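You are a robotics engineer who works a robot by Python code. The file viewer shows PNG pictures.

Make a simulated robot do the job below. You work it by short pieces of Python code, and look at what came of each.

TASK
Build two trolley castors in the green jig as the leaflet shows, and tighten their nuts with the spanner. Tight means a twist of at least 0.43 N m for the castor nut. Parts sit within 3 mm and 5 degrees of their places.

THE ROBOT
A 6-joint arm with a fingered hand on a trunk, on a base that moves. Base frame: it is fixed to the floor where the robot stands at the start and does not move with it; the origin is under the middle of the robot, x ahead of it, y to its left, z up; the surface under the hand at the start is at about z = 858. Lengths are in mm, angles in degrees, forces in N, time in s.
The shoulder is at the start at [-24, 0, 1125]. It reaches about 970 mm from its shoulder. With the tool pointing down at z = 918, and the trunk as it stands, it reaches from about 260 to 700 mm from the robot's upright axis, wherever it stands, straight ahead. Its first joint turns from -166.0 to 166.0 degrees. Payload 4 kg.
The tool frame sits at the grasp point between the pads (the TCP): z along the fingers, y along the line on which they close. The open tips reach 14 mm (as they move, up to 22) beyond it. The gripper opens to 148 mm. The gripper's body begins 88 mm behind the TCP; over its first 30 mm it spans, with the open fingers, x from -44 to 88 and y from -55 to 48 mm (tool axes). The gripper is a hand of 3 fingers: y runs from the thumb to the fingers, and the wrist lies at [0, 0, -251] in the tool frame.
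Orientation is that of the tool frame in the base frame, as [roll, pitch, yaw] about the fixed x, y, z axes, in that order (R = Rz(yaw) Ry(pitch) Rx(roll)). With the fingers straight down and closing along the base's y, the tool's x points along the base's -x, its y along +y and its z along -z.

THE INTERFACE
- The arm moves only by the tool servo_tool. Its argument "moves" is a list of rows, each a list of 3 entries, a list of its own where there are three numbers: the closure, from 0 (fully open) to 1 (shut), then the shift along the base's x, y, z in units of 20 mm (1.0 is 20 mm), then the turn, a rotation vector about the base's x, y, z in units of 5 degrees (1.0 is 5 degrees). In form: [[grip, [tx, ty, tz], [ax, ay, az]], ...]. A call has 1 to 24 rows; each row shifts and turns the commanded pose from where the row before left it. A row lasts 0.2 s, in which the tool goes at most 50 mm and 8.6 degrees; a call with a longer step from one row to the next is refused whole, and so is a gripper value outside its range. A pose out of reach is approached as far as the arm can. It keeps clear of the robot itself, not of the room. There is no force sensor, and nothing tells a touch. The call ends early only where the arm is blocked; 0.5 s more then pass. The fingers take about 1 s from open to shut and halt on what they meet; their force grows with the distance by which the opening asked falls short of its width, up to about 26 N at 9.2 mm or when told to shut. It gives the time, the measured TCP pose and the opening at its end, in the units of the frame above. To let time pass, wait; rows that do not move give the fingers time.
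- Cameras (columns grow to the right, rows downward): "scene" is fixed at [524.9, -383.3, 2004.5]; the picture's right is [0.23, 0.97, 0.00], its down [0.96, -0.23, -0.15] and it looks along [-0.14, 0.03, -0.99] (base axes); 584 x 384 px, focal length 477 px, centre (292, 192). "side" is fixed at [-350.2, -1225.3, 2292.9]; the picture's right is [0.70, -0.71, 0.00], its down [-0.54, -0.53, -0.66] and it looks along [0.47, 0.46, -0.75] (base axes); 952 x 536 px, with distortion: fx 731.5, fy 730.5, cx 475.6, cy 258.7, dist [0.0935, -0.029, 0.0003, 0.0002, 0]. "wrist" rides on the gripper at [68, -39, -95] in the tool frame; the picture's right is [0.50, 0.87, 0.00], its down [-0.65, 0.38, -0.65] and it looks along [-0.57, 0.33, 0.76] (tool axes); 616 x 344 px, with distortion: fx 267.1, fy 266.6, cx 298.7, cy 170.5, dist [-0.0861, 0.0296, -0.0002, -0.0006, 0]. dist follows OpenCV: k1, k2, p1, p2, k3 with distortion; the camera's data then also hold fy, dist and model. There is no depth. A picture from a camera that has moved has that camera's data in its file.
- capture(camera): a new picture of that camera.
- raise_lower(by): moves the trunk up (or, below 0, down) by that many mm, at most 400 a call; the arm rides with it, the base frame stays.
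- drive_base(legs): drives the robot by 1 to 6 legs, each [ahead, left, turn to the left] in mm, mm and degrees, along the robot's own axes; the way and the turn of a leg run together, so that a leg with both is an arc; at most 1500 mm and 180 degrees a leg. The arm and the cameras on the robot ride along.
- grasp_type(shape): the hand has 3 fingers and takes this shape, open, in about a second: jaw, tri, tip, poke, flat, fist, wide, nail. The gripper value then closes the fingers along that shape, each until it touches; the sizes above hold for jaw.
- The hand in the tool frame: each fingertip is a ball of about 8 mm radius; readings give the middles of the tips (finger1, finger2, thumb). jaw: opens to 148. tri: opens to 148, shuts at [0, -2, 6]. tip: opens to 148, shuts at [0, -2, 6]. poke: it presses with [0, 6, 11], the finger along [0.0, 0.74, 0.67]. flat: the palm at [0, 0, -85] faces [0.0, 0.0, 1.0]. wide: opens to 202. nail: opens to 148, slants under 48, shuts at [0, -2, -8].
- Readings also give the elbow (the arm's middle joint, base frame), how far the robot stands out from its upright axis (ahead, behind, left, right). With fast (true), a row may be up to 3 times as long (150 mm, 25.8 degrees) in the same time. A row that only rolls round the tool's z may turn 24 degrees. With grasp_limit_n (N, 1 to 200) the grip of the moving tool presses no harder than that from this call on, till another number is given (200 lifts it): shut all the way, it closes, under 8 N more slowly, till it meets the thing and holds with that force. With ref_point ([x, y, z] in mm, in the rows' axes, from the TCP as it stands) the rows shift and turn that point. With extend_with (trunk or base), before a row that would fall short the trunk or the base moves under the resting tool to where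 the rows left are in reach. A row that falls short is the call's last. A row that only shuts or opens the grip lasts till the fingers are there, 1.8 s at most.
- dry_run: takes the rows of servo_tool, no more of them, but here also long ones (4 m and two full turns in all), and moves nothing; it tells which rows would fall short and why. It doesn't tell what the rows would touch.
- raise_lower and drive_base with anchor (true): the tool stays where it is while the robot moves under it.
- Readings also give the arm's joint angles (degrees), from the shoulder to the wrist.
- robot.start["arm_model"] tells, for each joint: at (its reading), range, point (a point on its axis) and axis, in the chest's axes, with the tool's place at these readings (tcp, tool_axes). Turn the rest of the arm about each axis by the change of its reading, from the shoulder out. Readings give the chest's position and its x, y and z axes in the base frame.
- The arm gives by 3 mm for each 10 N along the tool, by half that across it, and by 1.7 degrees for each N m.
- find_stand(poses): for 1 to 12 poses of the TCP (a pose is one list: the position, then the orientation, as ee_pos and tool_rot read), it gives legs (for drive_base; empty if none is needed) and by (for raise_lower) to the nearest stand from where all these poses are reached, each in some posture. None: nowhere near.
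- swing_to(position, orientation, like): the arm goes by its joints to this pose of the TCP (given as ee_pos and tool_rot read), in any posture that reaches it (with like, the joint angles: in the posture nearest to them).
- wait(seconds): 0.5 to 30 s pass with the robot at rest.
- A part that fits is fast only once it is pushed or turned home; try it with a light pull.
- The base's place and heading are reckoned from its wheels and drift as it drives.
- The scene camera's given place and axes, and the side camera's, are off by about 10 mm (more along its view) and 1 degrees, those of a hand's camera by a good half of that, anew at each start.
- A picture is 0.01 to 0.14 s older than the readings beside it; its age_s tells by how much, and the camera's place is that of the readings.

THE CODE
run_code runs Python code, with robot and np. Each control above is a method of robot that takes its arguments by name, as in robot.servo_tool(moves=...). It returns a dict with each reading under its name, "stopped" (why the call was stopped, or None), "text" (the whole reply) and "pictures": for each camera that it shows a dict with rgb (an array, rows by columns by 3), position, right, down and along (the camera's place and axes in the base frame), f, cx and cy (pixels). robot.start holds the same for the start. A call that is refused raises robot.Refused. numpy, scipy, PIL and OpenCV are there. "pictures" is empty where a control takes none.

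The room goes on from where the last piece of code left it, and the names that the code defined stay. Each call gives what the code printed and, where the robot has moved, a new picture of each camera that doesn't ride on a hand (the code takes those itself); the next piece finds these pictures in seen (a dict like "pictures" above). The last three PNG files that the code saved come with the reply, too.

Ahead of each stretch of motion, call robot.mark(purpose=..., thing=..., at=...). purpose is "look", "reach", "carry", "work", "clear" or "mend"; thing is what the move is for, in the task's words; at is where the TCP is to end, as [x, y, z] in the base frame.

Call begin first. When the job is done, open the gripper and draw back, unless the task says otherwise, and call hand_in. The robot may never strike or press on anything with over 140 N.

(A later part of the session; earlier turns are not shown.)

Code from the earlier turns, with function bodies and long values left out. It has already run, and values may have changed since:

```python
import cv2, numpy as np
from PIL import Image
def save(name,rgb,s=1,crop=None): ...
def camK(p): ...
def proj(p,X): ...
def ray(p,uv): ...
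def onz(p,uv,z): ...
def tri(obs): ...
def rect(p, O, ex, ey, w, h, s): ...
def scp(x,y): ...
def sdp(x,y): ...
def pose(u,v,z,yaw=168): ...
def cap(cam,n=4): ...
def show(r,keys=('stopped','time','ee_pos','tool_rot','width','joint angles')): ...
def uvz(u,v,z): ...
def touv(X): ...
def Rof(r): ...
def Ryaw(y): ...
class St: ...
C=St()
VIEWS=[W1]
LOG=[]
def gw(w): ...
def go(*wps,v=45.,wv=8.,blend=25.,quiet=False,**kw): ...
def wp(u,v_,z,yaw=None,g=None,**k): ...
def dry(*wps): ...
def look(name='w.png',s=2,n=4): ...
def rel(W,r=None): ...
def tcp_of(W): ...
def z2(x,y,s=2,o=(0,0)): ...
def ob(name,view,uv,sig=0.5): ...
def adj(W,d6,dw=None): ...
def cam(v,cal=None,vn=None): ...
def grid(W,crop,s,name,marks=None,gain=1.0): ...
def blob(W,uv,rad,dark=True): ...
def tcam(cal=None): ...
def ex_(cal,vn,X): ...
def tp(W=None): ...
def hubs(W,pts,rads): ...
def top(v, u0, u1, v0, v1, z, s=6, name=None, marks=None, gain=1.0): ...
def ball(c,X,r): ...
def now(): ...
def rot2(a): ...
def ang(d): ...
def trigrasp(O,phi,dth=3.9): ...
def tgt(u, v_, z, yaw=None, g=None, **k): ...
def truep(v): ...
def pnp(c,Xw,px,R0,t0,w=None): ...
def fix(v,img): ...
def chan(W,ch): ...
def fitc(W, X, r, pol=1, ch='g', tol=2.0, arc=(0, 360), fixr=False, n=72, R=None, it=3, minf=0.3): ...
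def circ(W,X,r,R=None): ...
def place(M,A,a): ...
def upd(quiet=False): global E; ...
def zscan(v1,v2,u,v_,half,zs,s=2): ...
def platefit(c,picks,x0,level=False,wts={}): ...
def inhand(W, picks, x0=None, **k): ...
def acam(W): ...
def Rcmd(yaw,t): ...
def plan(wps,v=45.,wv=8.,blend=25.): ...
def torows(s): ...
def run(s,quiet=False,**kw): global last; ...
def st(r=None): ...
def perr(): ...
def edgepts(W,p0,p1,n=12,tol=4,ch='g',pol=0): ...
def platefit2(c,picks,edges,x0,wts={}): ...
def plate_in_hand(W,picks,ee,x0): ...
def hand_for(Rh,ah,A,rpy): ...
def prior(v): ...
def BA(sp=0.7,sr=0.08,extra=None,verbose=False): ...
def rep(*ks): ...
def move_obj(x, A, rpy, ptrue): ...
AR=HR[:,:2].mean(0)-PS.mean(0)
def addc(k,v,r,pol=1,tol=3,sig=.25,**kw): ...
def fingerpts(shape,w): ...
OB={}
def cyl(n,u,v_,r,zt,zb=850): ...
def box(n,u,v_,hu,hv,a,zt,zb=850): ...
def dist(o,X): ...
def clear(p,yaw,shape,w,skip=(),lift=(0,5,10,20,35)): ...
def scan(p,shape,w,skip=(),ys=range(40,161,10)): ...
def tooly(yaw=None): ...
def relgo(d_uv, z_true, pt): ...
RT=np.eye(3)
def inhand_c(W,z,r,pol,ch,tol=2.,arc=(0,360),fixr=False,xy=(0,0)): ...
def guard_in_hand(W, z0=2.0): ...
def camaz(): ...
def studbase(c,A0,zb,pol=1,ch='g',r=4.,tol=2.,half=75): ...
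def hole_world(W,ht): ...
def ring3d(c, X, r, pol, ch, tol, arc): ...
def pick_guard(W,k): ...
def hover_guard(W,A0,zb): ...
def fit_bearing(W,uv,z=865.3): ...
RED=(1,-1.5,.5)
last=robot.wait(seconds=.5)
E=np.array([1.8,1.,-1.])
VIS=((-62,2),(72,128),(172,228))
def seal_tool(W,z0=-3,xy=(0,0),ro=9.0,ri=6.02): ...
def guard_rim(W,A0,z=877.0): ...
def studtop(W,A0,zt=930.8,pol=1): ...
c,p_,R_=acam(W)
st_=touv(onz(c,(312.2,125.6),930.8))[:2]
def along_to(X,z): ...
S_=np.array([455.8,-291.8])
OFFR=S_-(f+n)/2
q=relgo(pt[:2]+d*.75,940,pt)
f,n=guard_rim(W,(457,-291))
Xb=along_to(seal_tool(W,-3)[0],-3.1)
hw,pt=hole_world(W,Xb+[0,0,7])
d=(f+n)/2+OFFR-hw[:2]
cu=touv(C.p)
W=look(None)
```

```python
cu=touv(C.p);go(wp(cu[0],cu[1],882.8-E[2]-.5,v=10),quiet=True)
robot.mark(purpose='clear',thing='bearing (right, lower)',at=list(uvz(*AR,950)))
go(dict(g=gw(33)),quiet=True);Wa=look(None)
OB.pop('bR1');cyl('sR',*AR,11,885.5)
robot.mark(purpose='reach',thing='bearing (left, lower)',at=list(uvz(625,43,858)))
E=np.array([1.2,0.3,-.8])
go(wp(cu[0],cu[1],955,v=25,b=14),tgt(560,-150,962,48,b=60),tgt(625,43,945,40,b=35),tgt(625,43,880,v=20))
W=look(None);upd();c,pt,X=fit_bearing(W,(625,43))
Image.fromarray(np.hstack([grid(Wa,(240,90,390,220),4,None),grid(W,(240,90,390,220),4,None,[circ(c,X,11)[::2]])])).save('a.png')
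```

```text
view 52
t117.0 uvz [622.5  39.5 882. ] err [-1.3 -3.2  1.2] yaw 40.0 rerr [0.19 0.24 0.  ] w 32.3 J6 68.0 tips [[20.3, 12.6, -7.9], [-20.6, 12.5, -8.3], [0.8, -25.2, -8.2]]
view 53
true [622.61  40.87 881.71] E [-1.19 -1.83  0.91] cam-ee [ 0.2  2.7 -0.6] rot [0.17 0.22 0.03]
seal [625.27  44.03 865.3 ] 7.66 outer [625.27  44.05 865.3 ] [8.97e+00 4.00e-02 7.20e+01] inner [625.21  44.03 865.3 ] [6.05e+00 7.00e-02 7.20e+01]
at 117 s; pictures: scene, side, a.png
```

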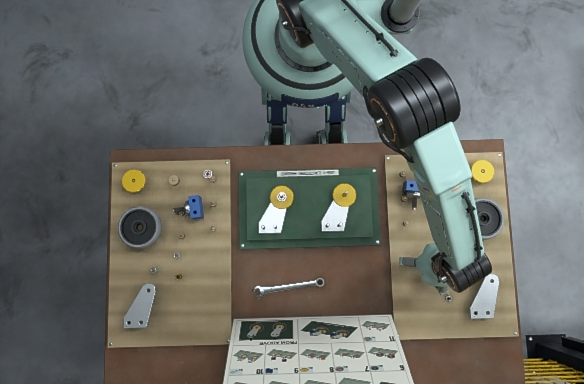

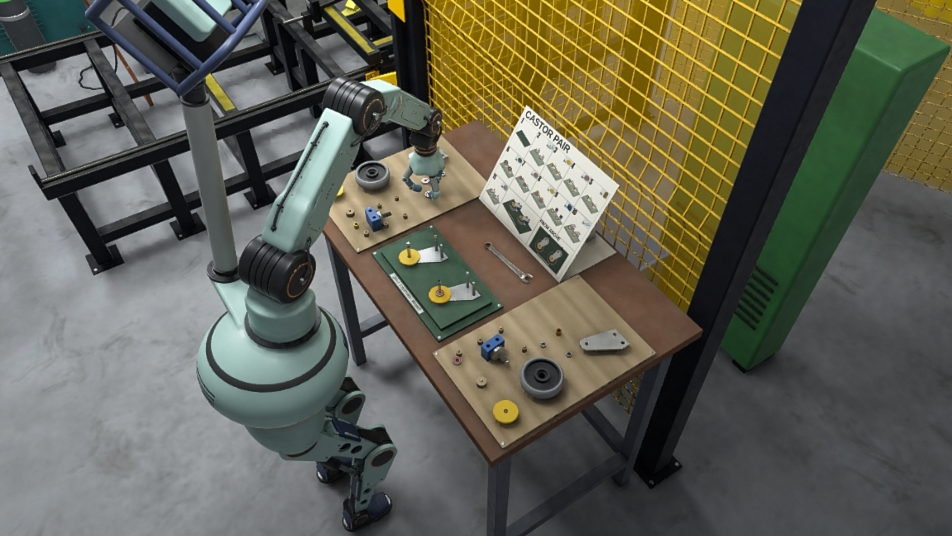

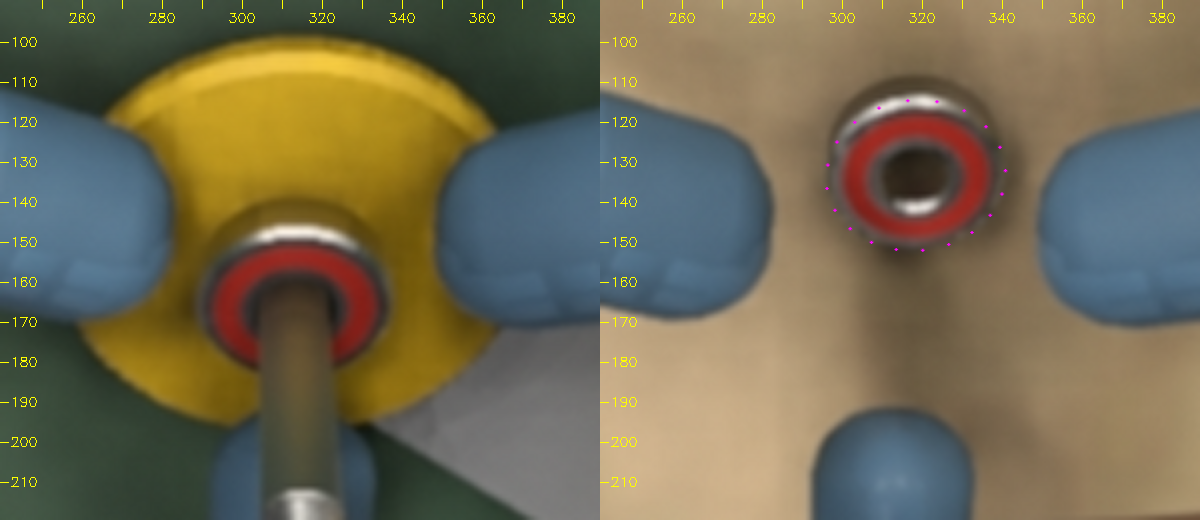

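```python
def pick_flat(xy,pt,zc=854.2,lift=17,limit=5):
    d=np.array(xy)-pt[:2];d=np.where(np.abs(d)>1,d-.4*np.sign(d),d*.6)
    q=relgo(pt[:2]+d,zc,pt);q[2]=zc+.5
    go(wp(q[0],q[1],866,v=8,b=1),wp(*q,v=4),quiet=True);upd()
    go(dict(g=1.0),grasp_limit_n=limit,quiet=True)
    global last
    last=robot.wait(seconds=.5);st();Wa=look(None)
    go(wp(q[0],q[1],q[2]+lift,v=8));Wb=look(None)
    Image.fromarray(np.hstack([grid(W,(250,105,380,225),4,None,None,1.2) for W in(Wa,Wb)])).save('a.png');return Wa,Wb
Wa,Wb=pick_flat(touv(X)[:2],pt);print(seal_tool(Wa,-8.5),seal_tool(Wb,-3))
```

```text
true [627.75  46.2  856.46] E [1.72 0.73 1.76] cam-ee [ 1.   0.  -0.1] rot [0.22 0.06 0.17]
t119.6 uvz [627.8  45.4 856.5] err [ 1.8 -0.1  1.8] yaw 40.0 rerr [0.14 0.02 0.1 ] w 20.2 J6 68.3 tips [[13.8, 8.1, -8.3], [-15.1, 9.1, -9.5], [-0.3, -16.4, -8.8]]
view 54
t120.7 uvz [627.1  46.  870.1] err [ 1.   0.5 -1.6] yaw 40.0 rerr [0.12 0.16 0.1 ] w 9.9 J6 68.3 tips [[9.2, 4.5, -9.5], [-9.4, 5.1, -9.7], [-0.5, -13.1, -9.5]]
view 55
(array([-0.51037717, -0.71866004, -8.69024737]), 0.07, 0.05) (array([ 1.51995964, -0.88941955, -4.55292018]), 0.17, 0.22)
at 121 s; pictures: scene, side, a.png
```

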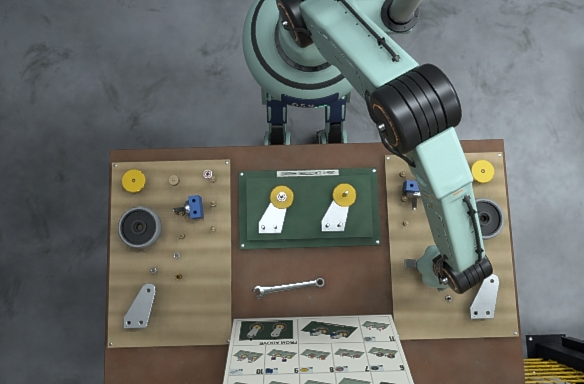

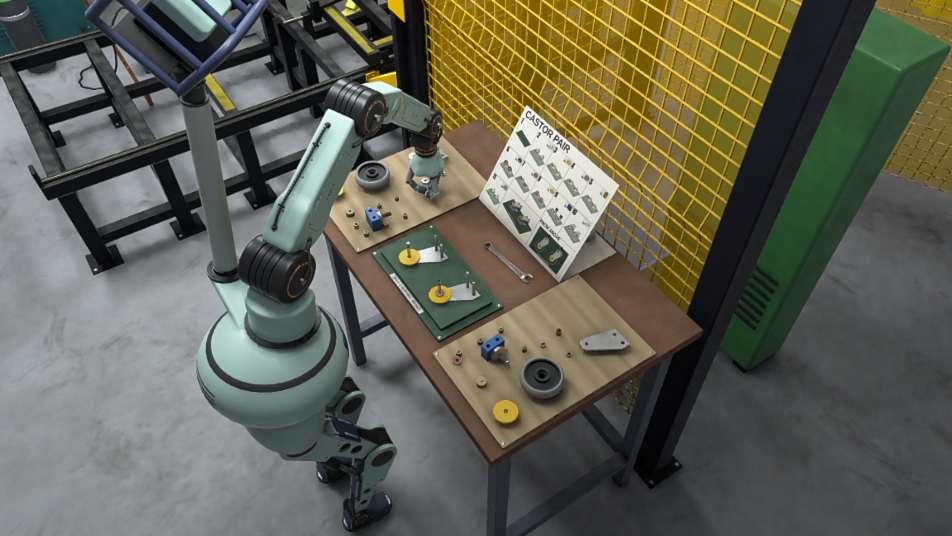

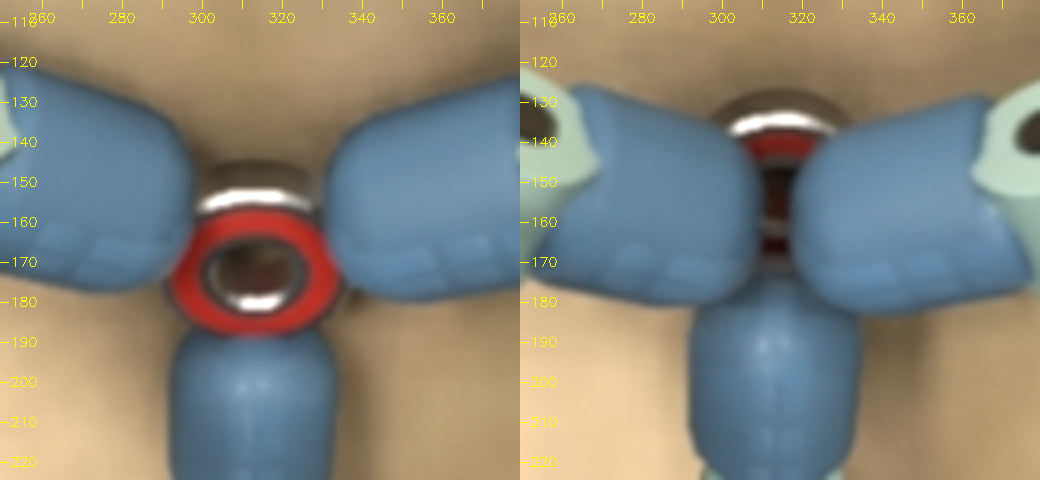

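```python
W=look('w.png')
c,pt,X=fit_bearing(W,(627,44))
print(pt,touv(X))
grid(W,(230,90,400,240),6,'a.png',[circ(c,X,11)[::3]],1.2)
```

```text
view 56
seal [626.62  41.97 865.3 ] 11.86 outer [627.28  41.52 865.3 ] [ 9.23  0.32 57.  ] inner [627.35  42.3  865.3 ] [ 6.92  0.25 53.  ]
[626.71578504  45.89655028 870.02163997] [627.31373173  41.91074241 865.3       ]
at 121 s; pictures: w.png, a.png
```

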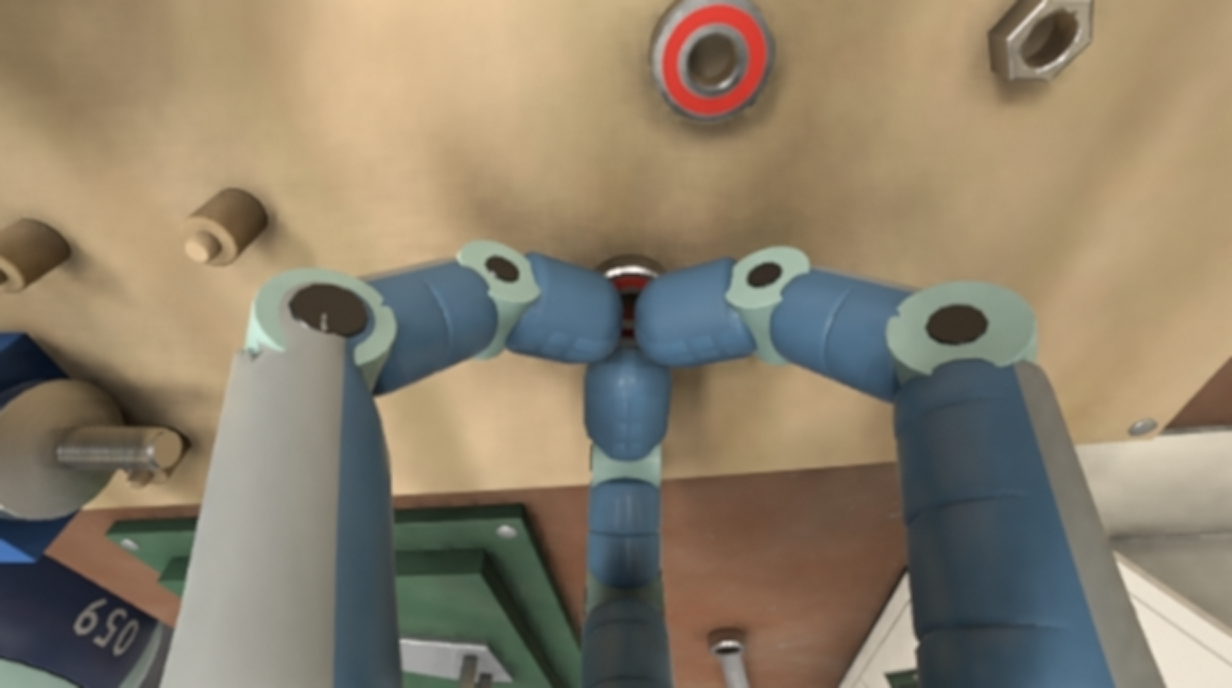

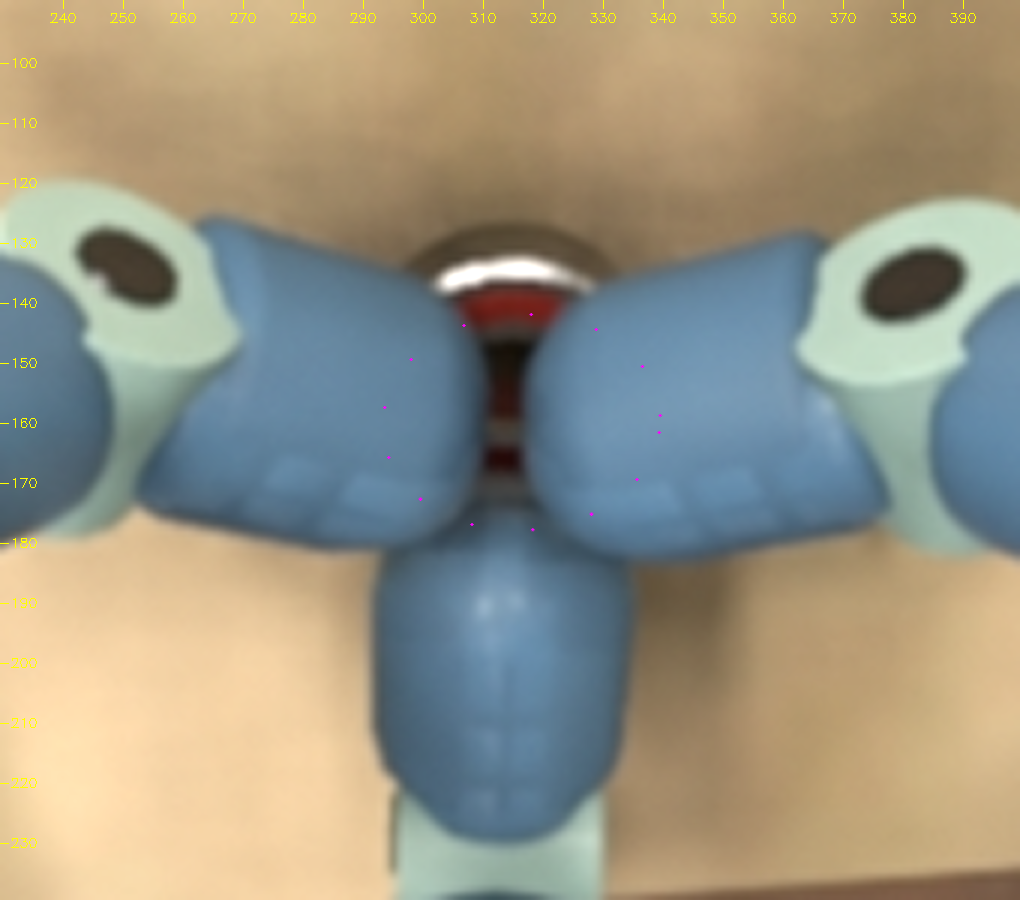

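```python
for i,(p,y,g,r) in list(enumerate(LOG))[-32:]:
    print(i,'t%.1f'%r['time'],'cmd',touv(p).round(1),'ee',touv(r['ee_pos']).round(1),'y%.0f g%.2f'%(y,g),'w',r['width'],r['fingertips'])
print(last.keys())
print(last['text'])
```

```text
44 t71.2 cmd [405.7 100.4 881.1] ee [404.7 101.5 879.8] y137 g0.65 w 53.0 [[28.6, 16.4, 5.1], [-29.6, 16.7, 5.1], [-0.2, -34.0, 5.3]]
45 t72.2 cmd [405.7 100.4 901.1] ee [405.5 100.4 898.8] y137 g0.65 w 53.1 [[29.5, 16.4, 6.4], [-28.3, 16.1, 6.0], [0.2, -33.8, 4.7]]
46 t74.9 cmd [ 455.6 -142.2  962.1] ee [ 456.3 -142.8  963.4] y170 g0.65 w 53.1 [[28.8, 15.8, 4.2], [-28.3, 16.1, 6.0], [0.0, -34.8, 5.6]]
47 t76.3 cmd [ 454.8 -140.4  931.4] ee [ 455.6 -139.6  930.6] y170 g0.65 w 53.1 [[28.8, 15.8, 4.2], [-28.3, 16.1, 6.0], [0.0, -34.8, 5.6]]
48 t77.7 cmd [ 454.8 -140.4  886.6] ee [ 455.8 -140.3  884.4] y170 g0.65 w 53.1 [[28.8, 15.8, 4.2], [-28.3, 16.1, 6.0], [0.0, -34.8, 5.6]]
49 t79.1 cmd [ 454.8 -140.4  886.6] ee [ 455.5 -140.3  884.6] y170 g0.50 w 75.1 [[41.2, 24.1, 6.3], [-39.1, 22.4, 5.9], [-0.6, -45.2, 5.7]]
50 t82.6 cmd [ 407.5 -549.8  906.3] ee [ 408.5 -549.6  904.3] y100 g0.50 w 73.5 [[38.8, 22.9, 5.8], [-39.1, 22.4, 5.9], [-0.6, -45.2, 5.7]]
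51 t83.6 cmd [ 405.9 -550.9  882.2] ee [ 406.9 -551.8  882.5] y100 g0.50 w 73.5 [[38.8, 22.9, 5.8], [-39.1, 22.4, 5.9], [-0.6, -45.2, 5.7]]
52 t84.9 cmd [ 405.9 -550.9  882.2] ee [ 406.7 -551.5  882.5] y100 g0.65 w 53.3 [[28.2, 16.6, 4.5], [-27.0, 16.1, 5.0], [1.0, -33.5, 5.0]]
53 t87.9 cmd [ 455.4 -290.2  959. ] ee [ 458.4 -288.9  958.1] y70 g0.65 w 52.8 [[28.2, 16.6, 4.5], [-28.9, 15.2, 4.7], [0.5, -33.7, 6.4]]
54 t88.8 cmd [ 453.8 -293.4  949.7] ee [ 455.8 -292.3  948.2] y70 g0.65 w 53.8 [[28.8, 16.5, 3.9], [-28.9, 15.2, 4.7], [0.5, -34.9, 6.2]]
55 t90.3 cmd [ 454.7 -292.4  933.9] ee [ 456.9 -292.7  933.5] y70 g0.65 w 53.4 [[27.6, 15.6, 5.0], [-28.7, 15.8, 5.0], [-0.2, -34.1, 4.7]]
56 t91.8 cmd [ 454.7 -292.4  886.7] ee [ 455.3 -293.1  888.3] y70 g0.65 w 53.8 [[29.3, 16.1, 4.3], [-28.7, 15.8, 5.0], [-0.2, -34.1, 4.7]]
57 t93.0 cmd [ 454.7 -292.4  886.7] ee [ 455.8 -292.6  885.9] y70 g0.50 w 74.4 [[38.7, 22.2, 4.3], [-39.8, 22.7, 5.7], [-0.1, -45.0, 4.6]]
58 t94.8 cmd [ 517.3 -400.8  973.2] ee [ 517.2 -401.3  972.1] y70 g0.50 w 74.2 [[38.7, 22.2, 4.3], [-39.4, 21.8, 5.4], [-0.1, -45.0, 4.6]]
59 t97.7 cmd [ 583.5 -462.5  883.2] ee [ 584.9 -462.5  884. ] y40 g0.77 w 48.4 [[24.6, 13.2, -7.7], [-23.3, 13.7, -7.9], [0.3, -33.1, -5.0]]
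60 t99.1 cmd [ 583.5 -462.5  858. ] ee [ 585.  -463.3  858.2] y40 g0.77 w 33.2 [[21.5, 12.7, -7.2], [-22.1, 11.5, -8.1], [-0.1, -25.0, -8.1]]
61 t99.8 cmd [ 583.5 -462.5  858. ] ee [ 584.7 -463.   858.2] y40 g1.00 w 20.5 [[14.8, 8.8, -7.7], [-16.0, 9.2, -8.5], [0.9, -16.7, -8.0]]
62 t100.9 cmd [ 583.5 -462.5  878. ] ee [ 584.7 -461.4  877.4] y40 g1.00 w 12.1 [[10.5, 5.9, -8.6], [-10.3, 6.0, -8.6], [-0.2, -13.6, -9.7]]
63 t101.8 cmd [ 583.5 -462.5  874. ] ee [ 584.7 -462.   874. ] y40 g0.78 w 28.4 [[20.6, 12.2, -7.8], [-19.8, 12.1, -7.7], [-0.2, -24.2, -7.8]]
64 t102.8 cmd [ 583.5 -462.5  854. ] ee [ 584.8 -461.9  857.7] y40 g0.78 w 30.7 [[20.6, 12.2, -7.8], [-21.1, 12.2, -7.3], [-0.2, -24.2, -7.8]]
65 t103.5 cmd [ 583.5 -462.5  854. ] ee [ 584.4 -462.   857.5] y40 g1.00 w 21.1 [[15.7, 9.0, -9.4], [-15.4, 8.5, -7.9], [0.2, -16.8, -8.0]]
66 t104.9 cmd [ 583.5 -462.5  870. ] ee [ 584.8 -464.2  870.6] y40 g1.00 w 17.9 [[14.1, 6.9, -9.3], [-13.3, 7.6, -9.2], [0.4, -16.5, -8.6]]
67 t108.6 cmd [ 455.2 -292.   957. ] ee [ 455.9 -294.6  957.5] y55 g1.00 w 17.0 [[14.1, 6.9, -9.3], [-14.2, 7.4, -8.1], [0.4, -16.5, -8.6]]
68 t109.6 cmd [ 454.8 -290.1  940.2] ee [ 456.3 -293.1  939.8] y55 g1.00 w 17.0 [[14.1, 6.9, -9.3], [-14.2, 7.4, -8.1], [0.4, -16.5, -8.6]]
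69 t111.1 cmd [ 455.  -290.2  925.2] ee [ 456.6 -289.9  923.3] y55 g1.00 w 17.0 [[14.1, 6.9, -9.3], [-13.4, 8.2, -9.5], [0.4, -16.5, -8.6]]
70 t112.6 cmd [ 455.  -290.2  884. ] ee [ 457.3 -289.4  883.3] y55 g1.00 w 17.3 [[14.1, 6.9, -9.3], [-13.6, 8.3, -8.5], [0.4, -16.5, -8.6]]
71 t113.8 cmd [ 455.  -290.2  884. ] ee [ 457.7 -289.1  883.3] y55 g0.78 w 31.8 [[20.3, 12.6, -7.9], [-20.6, 12.5, -8.3], [0.8, -25.2, -8.2]]
72 t117.0 cmd [623.8  42.7 880.8] ee [622.5  39.5 882. ] y40 g0.78 w 32.3 [[20.3, 12.6, -7.9], [-20.6, 12.5, -8.3], [0.8, -25.2, -8.2]]
73 t118.4 cmd [626.   45.5 854.7] ee [627.2  46.2 856.5] y40 g0.78 w 32.8 [[21.0, 12.1, -9.5], [-21.9, 12.5, -9.4], [0.8, -25.2, -8.2]]
74 t119.1 cmd [626.   45.5 854.7] ee [627.4  46.3 856.4] y40 g1.00 w 22.0 [[15.6, 8.7, -8.5], [-15.5, 9.0, -8.6], [-0.2, -18.1, -9.2]]
75 t120.7 cmd [626.   45.5 871.7] ee [627.1  46.  870.1] y40 g1.00 w 9.9 [[9.2, 4.5, -9.5], [-9.4, 5.1, -9.7], [-0.5, -13.1, -9.5]]
dict_keys(['stopped', 'text', 'time', 'ee_pos', 'tool_rot', 'width', 'shape', 'fingertips', 'joint angles', 'elbow', "joints allow a turn about the tool's z of", 'trunk travel left (down, up)', 'robot x, y, heading', 'stands out', 'chest position', 'chest axes', 'pictures'])
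time: 120.7
ee_pos: [623.3, -82.7, 870.1]
tool_rot: [-179.8, 0.0, 40.1]
width: 9.9
shape: nail
fingertips: [[9.2, 4.5, -9.5], [-9.4, 5.1, -9.7], [-0.5, -13.1, -9.5]]
joint angles: [-27.1, 42.0, 0.0, 87.1, -4.7, 44.2, 68.3]
elbow: [367.9, -166.7, 1344.3]
joints allow a turn about the tool's z of: [100.0, -240.0]
trunk travel left (down, up): [-275.0, 42.0]
robot x, y, heading: [92.7, -237.5, -11.7]
stands out: [552.0, 278.0, 368.0, 260.0]
chest position: [38.6, -226.1, 1129.5]
chest axes: [[0.97, -0.2038, -0.1323], [0.2056, 0.9786, 0.0], [0.1294, -0.0272, 0.9912]]
at 121 s; pictures: none, as the robot has not moved
```

```python
for i in range(42,57):
    r=VIEWS[i]['r'];print(i,'t%.1f'%r['time'],touv(r['ee_pos']).round(1),touv(tcp_of(VIEWS[i])[0]).round(1),'w',r['width'],r['fingertips'])
ids=[i for i in range(42,57) if 99<VIEWS[i]['r']['time']<122]
tiles=[]
for i in ids:
    a=grid(VIEWS[i],(260,110,370,210),3,None,None,1.2);cv2.putText(a,'%d t%.1f'%(i,VIEWS[i]['r']['time']),(120,290),0,.7,(255,255,255),2);tiles.append(a)
while len(tiles)%4: tiles.append(tiles[0]*0)
Image.fromarray(np.vstack([np.hstack(tiles[i:i+4]) for i in range(0,len(tiles),4)])).save('a.png')
```

```text
42 t99.1 [ 585.  -463.3  858.2] [ 584.7 -461.5  855.9] w 33.2 [[21.5, 12.7, -7.2], [-22.1, 11.5, -8.1], [-0.1, -25.0, -8.1]]
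43 t99.8 [ 584.7 -463.   858.2] [ 584.5 -461.2  855.8] w 20.5 [[14.8, 8.8, -7.7], [-16.0, 9.2, -8.5], [0.9, -16.7, -8.0]]
44 t100.9 [ 584.7 -461.4  877.4] [ 585.5 -461.6  876.2] w 12.1 [[10.5, 5.9, -8.6], [-10.3, 6.0, -8.6], [-0.2, -13.6, -9.7]]
45 t102.8 [ 584.8 -461.9  857.7] [ 584.9 -461.2  857. ] w 30.7 [[20.6, 12.2, -7.8], [-21.1, 12.2, -7.3], [-0.2, -24.2, -7.8]]
46 t104.0 [ 585.5 -463.1  856.8] [ 585.4 -461.4  856.9] w 20.4 [[15.1, 7.9, -10.0], [-14.7, 8.1, -8.5], [1.0, -15.7, -8.9]]
47 t104.9 [ 584.8 -464.2  870.6] [ 584.4 -462.9  868.5] w 17.9 [[14.1, 6.9, -9.3], [-13.3, 7.6, -9.2], [0.4, -16.5, -8.6]]
48 t105.4 [ 584.9 -464.2  870.5] [ 584.5 -462.9  868.3] w 17.9 [[14.1, 6.9, -9.3], [-13.3, 7.6, -9.2], [0.4, -16.5, -8.6]]
49 t108.6 [ 455.9 -294.6  957.5] [ 457.3 -293.   956.1] w 17.0 [[14.1, 6.9, -9.3], [-14.2, 7.4, -8.1], [0.4, -16.5, -8.6]]
50 t109.6 [ 456.3 -293.1  939.8] [ 456.8 -291.1  939.8] w 17.0 [[14.1, 6.9, -9.3], [-14.2, 7.4, -8.1], [0.4, -16.5, -8.6]]
51 t111.1 [ 456.6 -289.9  923.3] [ 455.9 -289.5  923.7] w 17.0 [[14.1, 6.9, -9.3], [-13.4, 8.2, -9.5], [0.4, -16.5, -8.6]]
52 t113.8 [ 457.7 -289.1  883.3] [ 457.8 -287.8  884.1] w 31.8 [[20.3, 12.6, -7.9], [-20.6, 12.5, -8.3], [0.8, -25.2, -8.2]]
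53 t117.0 [622.5  39.5 882. ] [622.7  42.2 881.4] w 32.3 [[20.3, 12.6, -7.9], [-20.6, 12.5, -8.3], [0.8, -25.2, -8.2]]
54 t119.6 [627.8  45.4 856.5] [627.6  46.3 855.3] w 20.2 [[13.8, 8.1, -8.3], [-15.1, 9.1, -9.5], [-0.3, -16.4, -8.8]]
55 t120.7 [627.1  46.  870.1] [626.4  45.8 869.9] w 9.9 [[9.2, 4.5, -9.5], [-9.4, 5.1, -9.7], [-0.5, -13.1, -9.5]]
56 t120.7 [627.1  46.  870.1] [626.4  45.8 869.9] w 9.9 [[9.2, 4.5, -9.5], [-9.4, 5.1, -9.7], [-0.5, -13.1, -9.5]]
at 121 s; pictures: a.png
```

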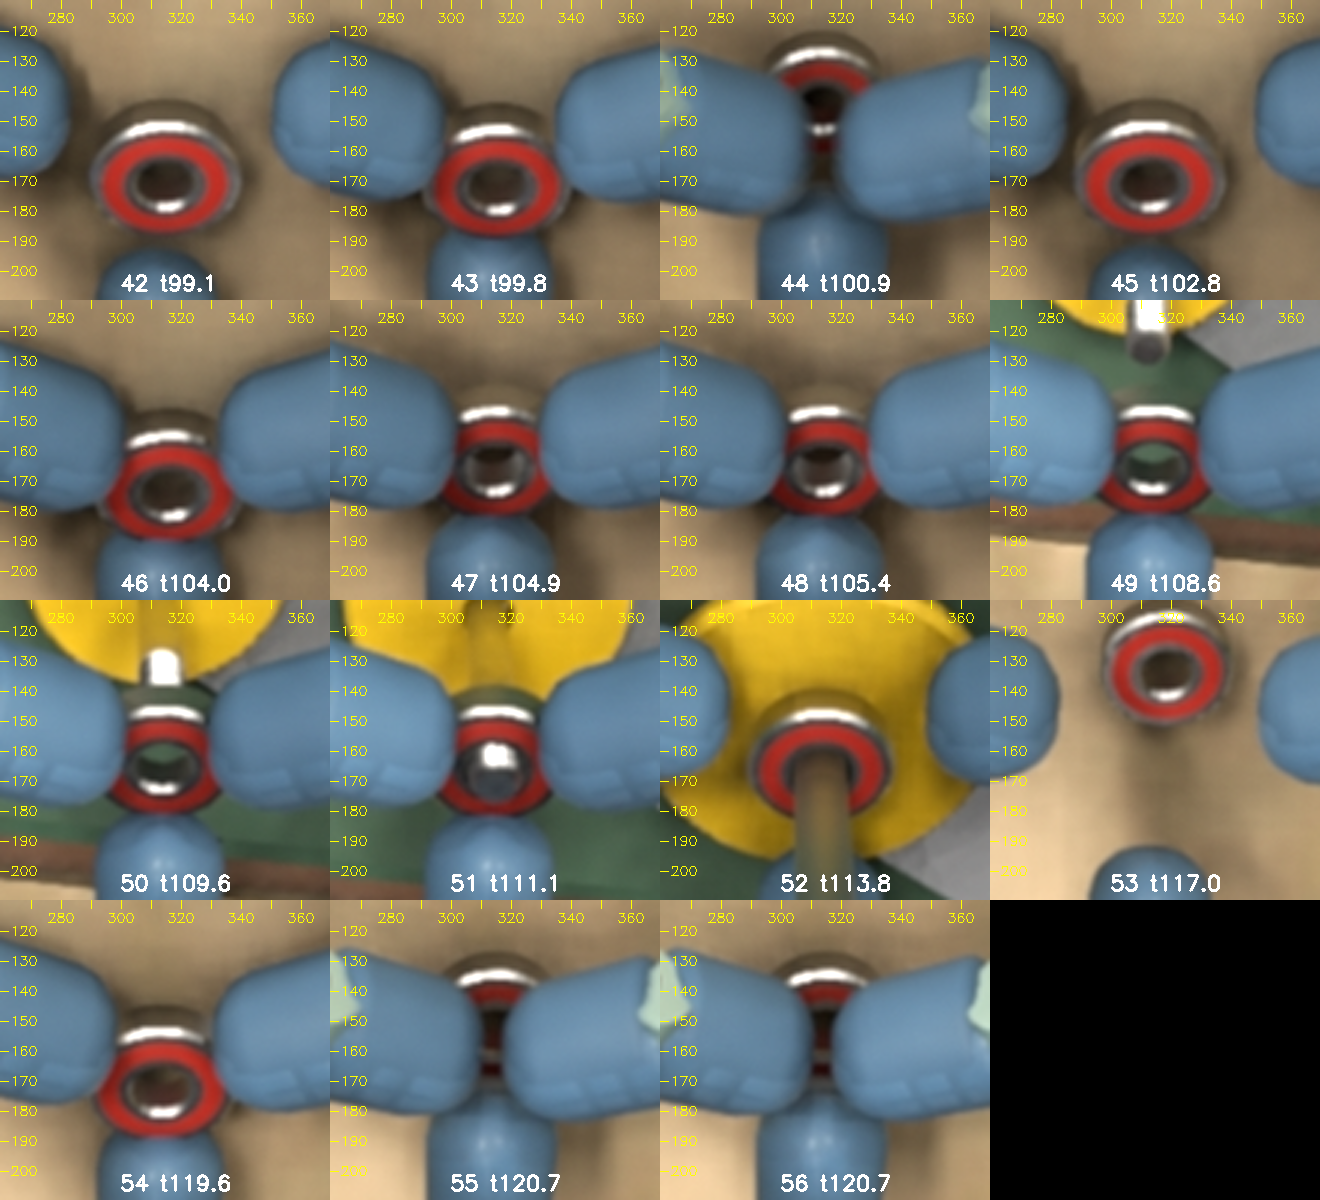

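```python
robot.mark(purpose='mend',thing='bearing',at=list(uvz(627,45,857.5)))
go(dict(g=gw(31)))
W=look('w.png')
c,pt,X=fit_bearing(W,(627,45))
print(pt,touv(X));upd()
grid(W,(250,100,380,220),6,'a.png',[circ(c,X,11)[::3]],1.2);
```

```text
t121.8 uvz [627.1  45.9 870. ] err [ 1.1  0.4 -1.7] yaw 40.0 rerr [0.12 0.16 0.1 ] w 29.5 J6 68.3 tips [[20.3, 11.2, -8.0], [-19.4, 11.5, -7.3], [0.6, -24.2, -7.6]]
view 57
seal [626.96  46.3  865.3 ] 7.59 outer [626.99  46.27 865.3 ] [8.89e+00 5.00e-02 7.20e+01] inner [626.9   46.27 865.3 ] [5.96e+00 5.00e-02 7.20e+01]
[626.7151958   45.84024218 869.87882216] [626.94194018  46.27060329 865.3       ]
true [626.72  45.84 869.88] E [ 0.68  0.37 -1.82] cam-ee [-0.8 -0.  -0.2] rot [0.26 0.04 0.07]
at 122 s; pictures: scene, side, w.png, a.png
```

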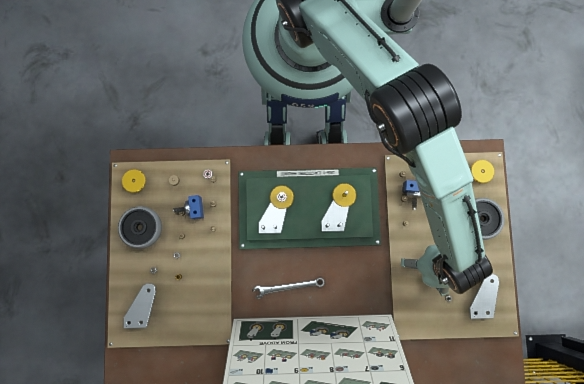

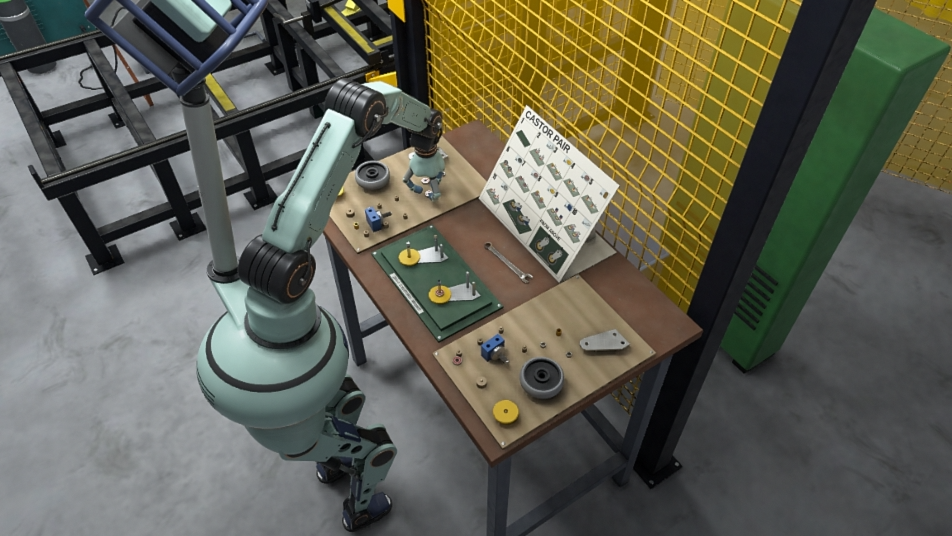

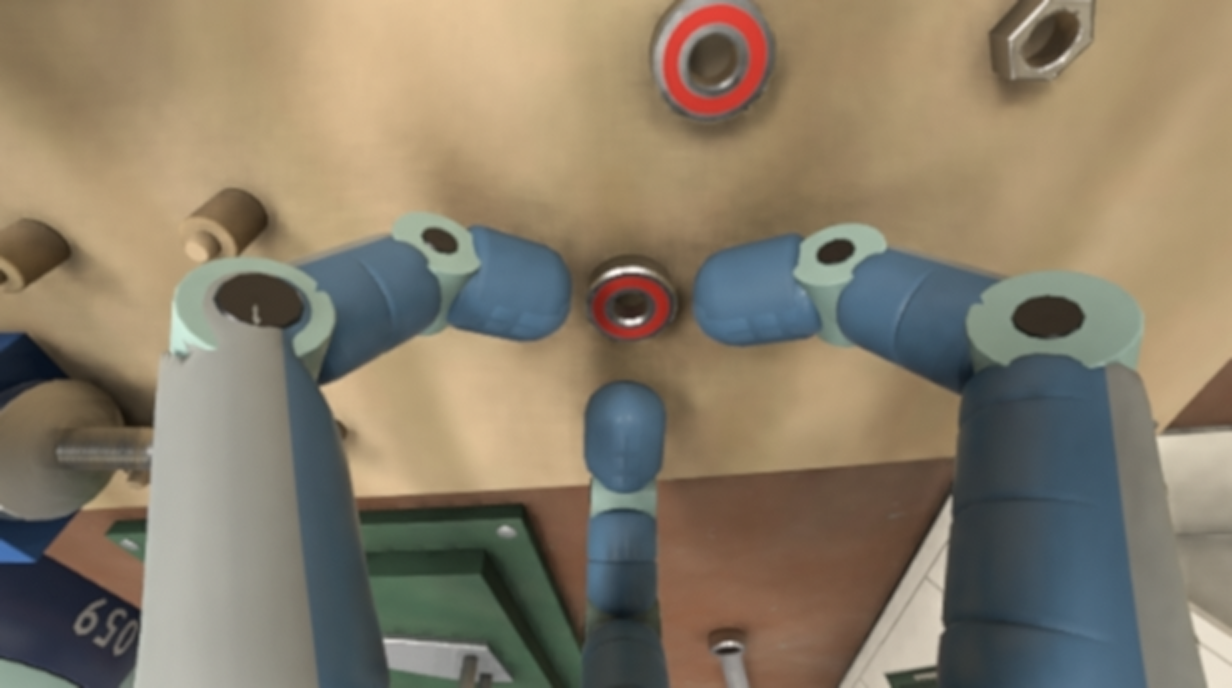

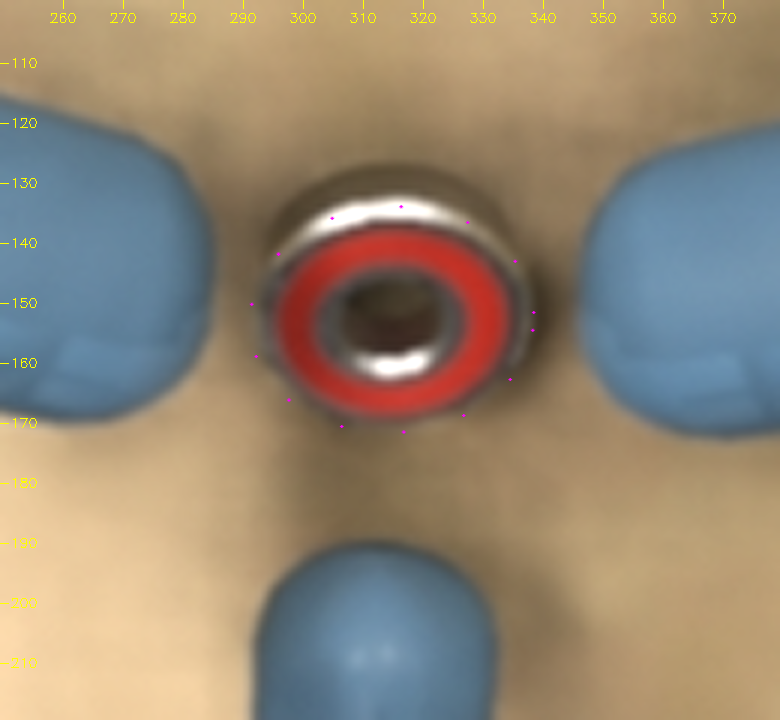

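```python
q=touv(C.p)+[.1,.3,0]
go(wp(q[0],q[1],854.2,v=6),quiet=True);upd()
go(dict(g=1.0),grasp_limit_n=5,quiet=True)
last=robot.wait(seconds=.5);st();Wa=look(None)
go(wp(q[0],q[1],858,v=3,b=.1),wp(q[0],q[1],866.5,v=1.2,b=.1),wp(q[0],q[1],873,v=4));Wb=look(None)
Image.fromarray(np.hstack([grid(W,(250,105,380,225),4,None,None,1.2) for W in(Wa,Wb)])).save('a.png')
print(seal_tool(Wa,-8));print(seal_tool(Wb,-3))
```

```text
true [626.57  46.07 857.71] E [0.44 0.3  3.51] cam-ee [-0.4  1.4 -0.6] rot [ 0.27 -0.07  0.01]
t123.9 uvz [626.6  46.1 856.3] err [0.5 0.3 2.1] yaw 40.0 rerr [ 0.22 -0.05  0.1 ] w 20.9 J6 68.4 tips [[14.2, 8.5, -10.3], [-14.9, 8.1, -10.6], [-0.4, -16.9, -10.2]]
view 58
t126.3 uvz [627.3  46.9 874.3] err [1.2 1.2 1.3] yaw 40.0 rerr [0.2 0.1 0.1] w 17.8 J6 68.4 tips [[12.4, 7.8, -9.2], [-14.2, 8.0, -8.5], [-0.1, -16.6, -8.8]]
view 59
(array([-0.27705429, -0.49338506, -9.63479992]), 0.05, 0.06)
(array([-0.23852023, -1.19582792, -4.77716916]), 0.06, 0.06)
at 126 s; pictures: scene, side, a.png
```

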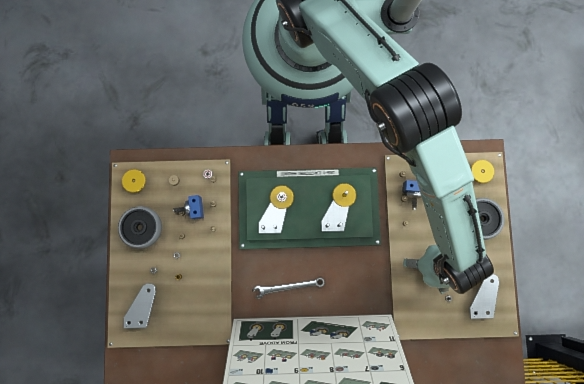

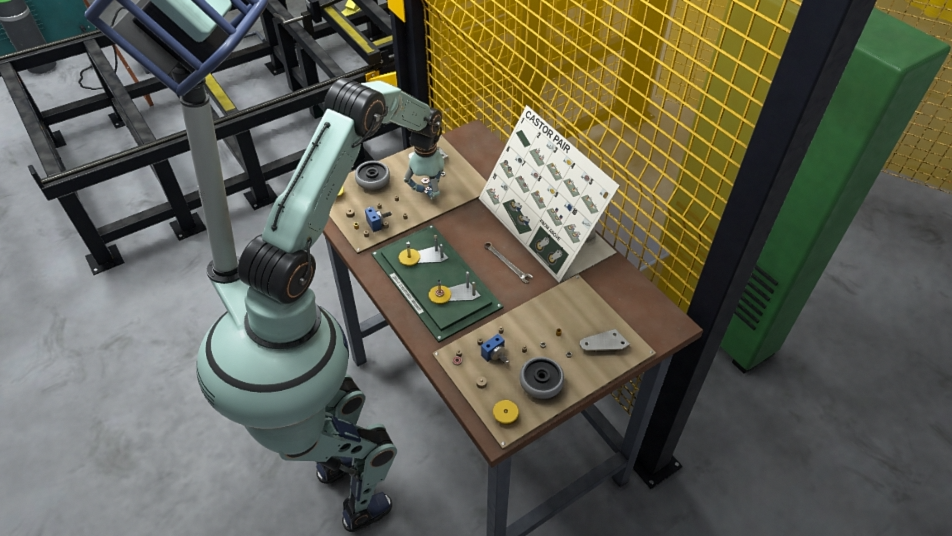

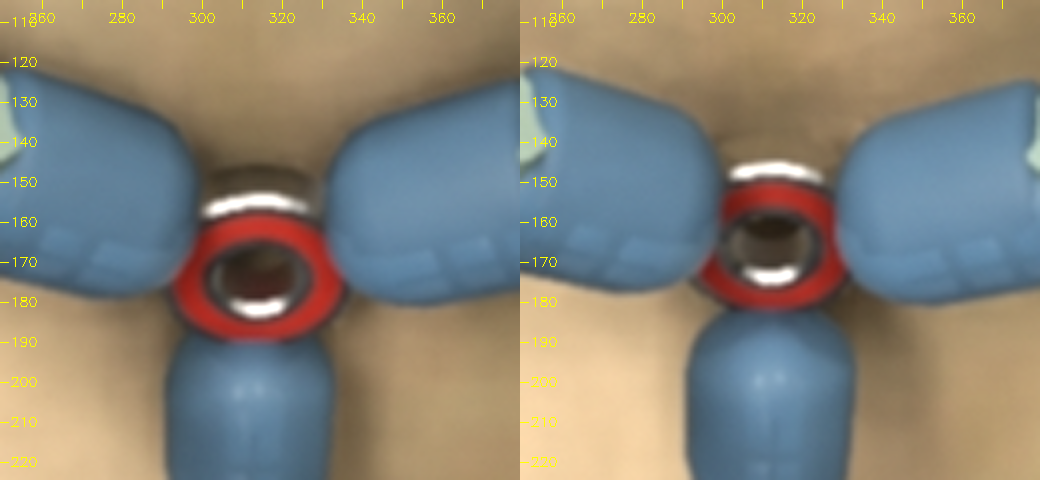

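```python
AL=np.array([456.8,-141.2]);AR=np.array([456.5,-291.])
robot.mark(purpose='carry',thing='bearing',at=list(uvz(*AL,883)))
go(wp(612,30,930,42,b=25),wp(480,-116,962,53,b=20),wp(AL[0]-.5,AL[1]-.3,948,55,v=20),v=40)
W=look('w.png');upd()
S=seal_tool(W,-3);print(S,along_to(S[0],-3.3))
print(guard_rim(W,AL),hole_world(W,along_to(S[0],-3.3)))
c,p_,R_=acam(W)
grid(W,(250,70,380,200),6,'a.png',[circ(c,uvz(*AL,930.5),3.1)[::3],circ(c,uvz(*AL,878),4)[::3]],1.1);
```

```text
t128.4 uvz [ 457.4 -141.3  947.8] err [ 1.1  0.2 -0.2] yaw 55.0 rerr [-0.03 -0.32 -0.1 ] w 17.9 J6 38.8 tips [[14.2, 6.9, -8.7], [-13.6, 7.0, -9.0], [-0.1, -16.6, -8.8]]
view 60
true [ 457.37 -140.2   947.57] E [ 1.07  1.3  -0.43] cam-ee [ 0.   2.3 -0.5] rot [-0.07 -0.26 -0.09]
(array([-0.44173296, -0.97819136, -4.37730534]), 0.11, 0.08) [-1.19849822 -0.45976923 -3.3       ]
(array([ 455.24792631, -141.33019071]), array([ 455.50499681, -140.68922009])) (array([ 456.45542089, -141.11049189,  950.86658339]), array([ 457.36722054, -140.19642444,  947.56948045]))
at 128 s; pictures: scene, side, w.png, a.png
```

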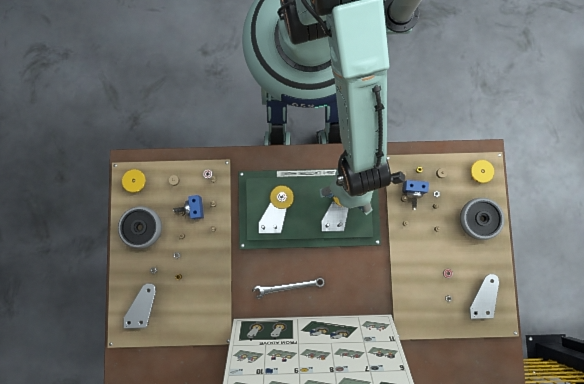

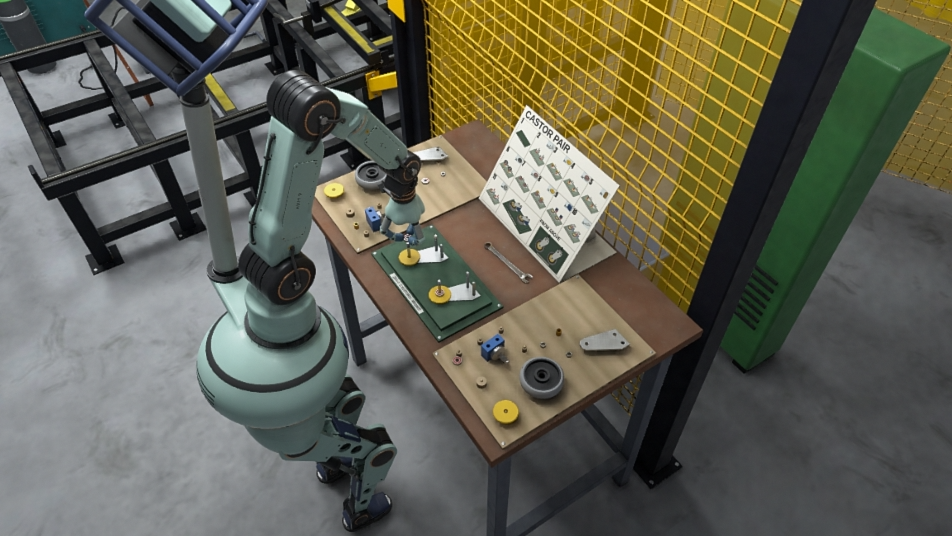

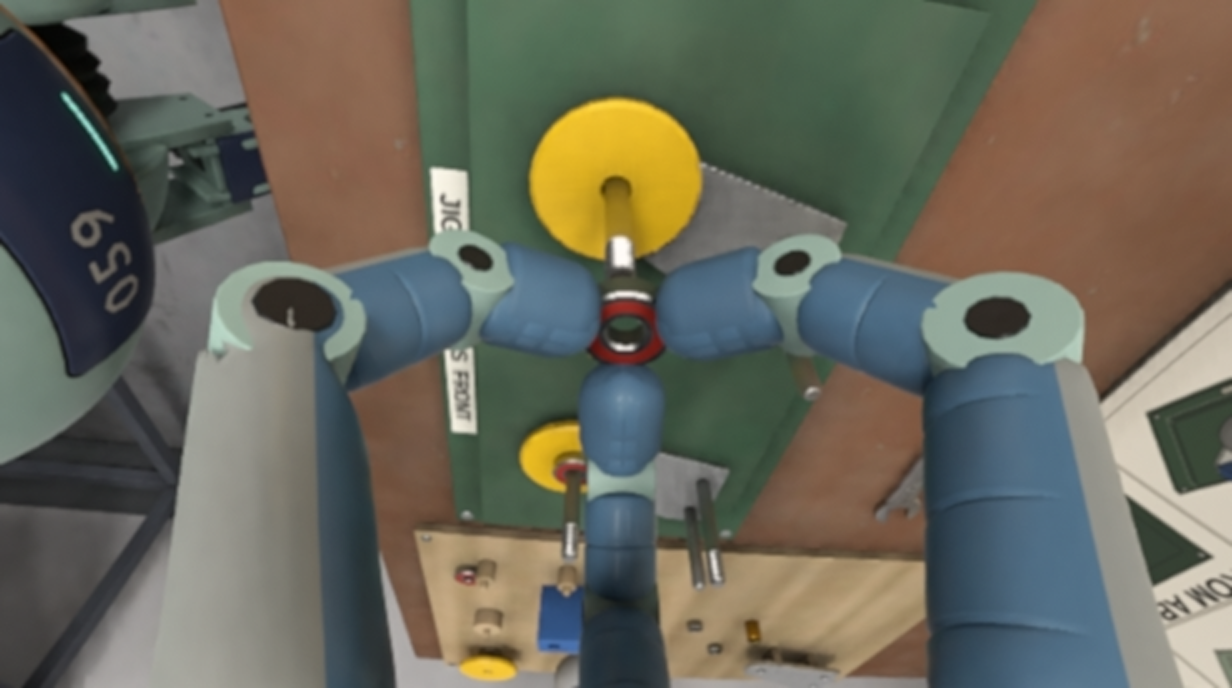

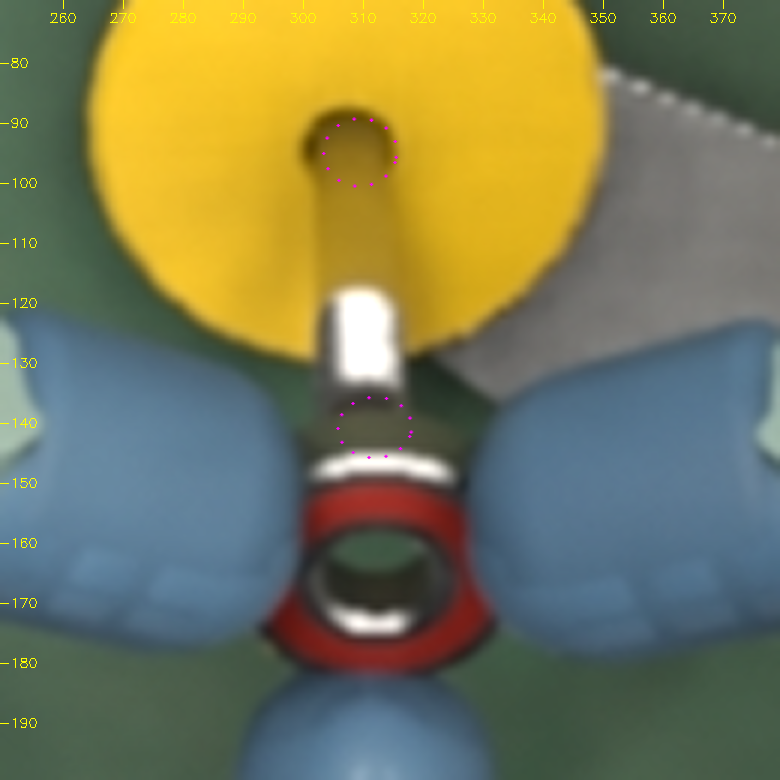

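```python
def lat_stud(W,A0,z=924.,r=4.):
    # sideways place of the bright threaded part of a stud, from its two edges
    c,p_,R_=acam(W);az=camaz();s=rot2(az+90)[:,0];g=W['rgb'].astype(float)
    out=[]
    for zz in(z-3,z,z+3):
        t=np.arange(-7,7.01,.1);P=proj(c,np.array([uvz(*(A0+s*k),zz) for k in t]))
        from scipy.ndimage import map_coordinates as mc
        b=mc(g[...,2],[P[:,1],P[:,0]],order=1);w=np.clip(b-b.max()*.6,0,None);out.append((t*w).sum()/w.sum())
    return np.round(out,2),s
q=touv(C.p)
go(wp(q[0],q[1],938.5,v=6));W=look(None);upd()
S=seal_tool(W,-3);print(S)
g=guard_rim(W,AL);print(g,hole_world(W,along_to(S[0],-3.8)))
c,p_,R_=acam(W)
grid(W,(250,70,380,200),6,'a.png',[circ(c,uvz(*AL,930.5),3.1)[::3],circ(c,uvz(*AL,878),4)[::3]],1.1);
```

```text
t129.3 uvz [ 457.8 -140.7  937.5] err [ 1.5  0.8 -1. ] yaw 55.0 rerr [-0.26 -0.1  -0.2 ] w 17.9 J6 39.3 tips [[14.2, 6.9, -8.7], [-13.6, 7.0, -9.0], [-0.1, -16.6, -8.8]]
view 61
true [ 457.79 -140.46  937.51] E [ 1.49  1.04 -0.99] cam-ee [0.1 0.5 0. ] rot [-0.21 -0.17 -0.17]
(array([-0.45722038, -1.09047629, -4.45534647]), 0.07, 0.07)
(array([ 456.12832861, -141.79597914]), array([ 456.41232483, -141.24926007])) (array([ 456.69971145, -140.97904048,  941.30419483]), array([ 457.78783098, -140.45872685,  937.50553707]))
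at 129 s; pictures: scene, side, a.png
```

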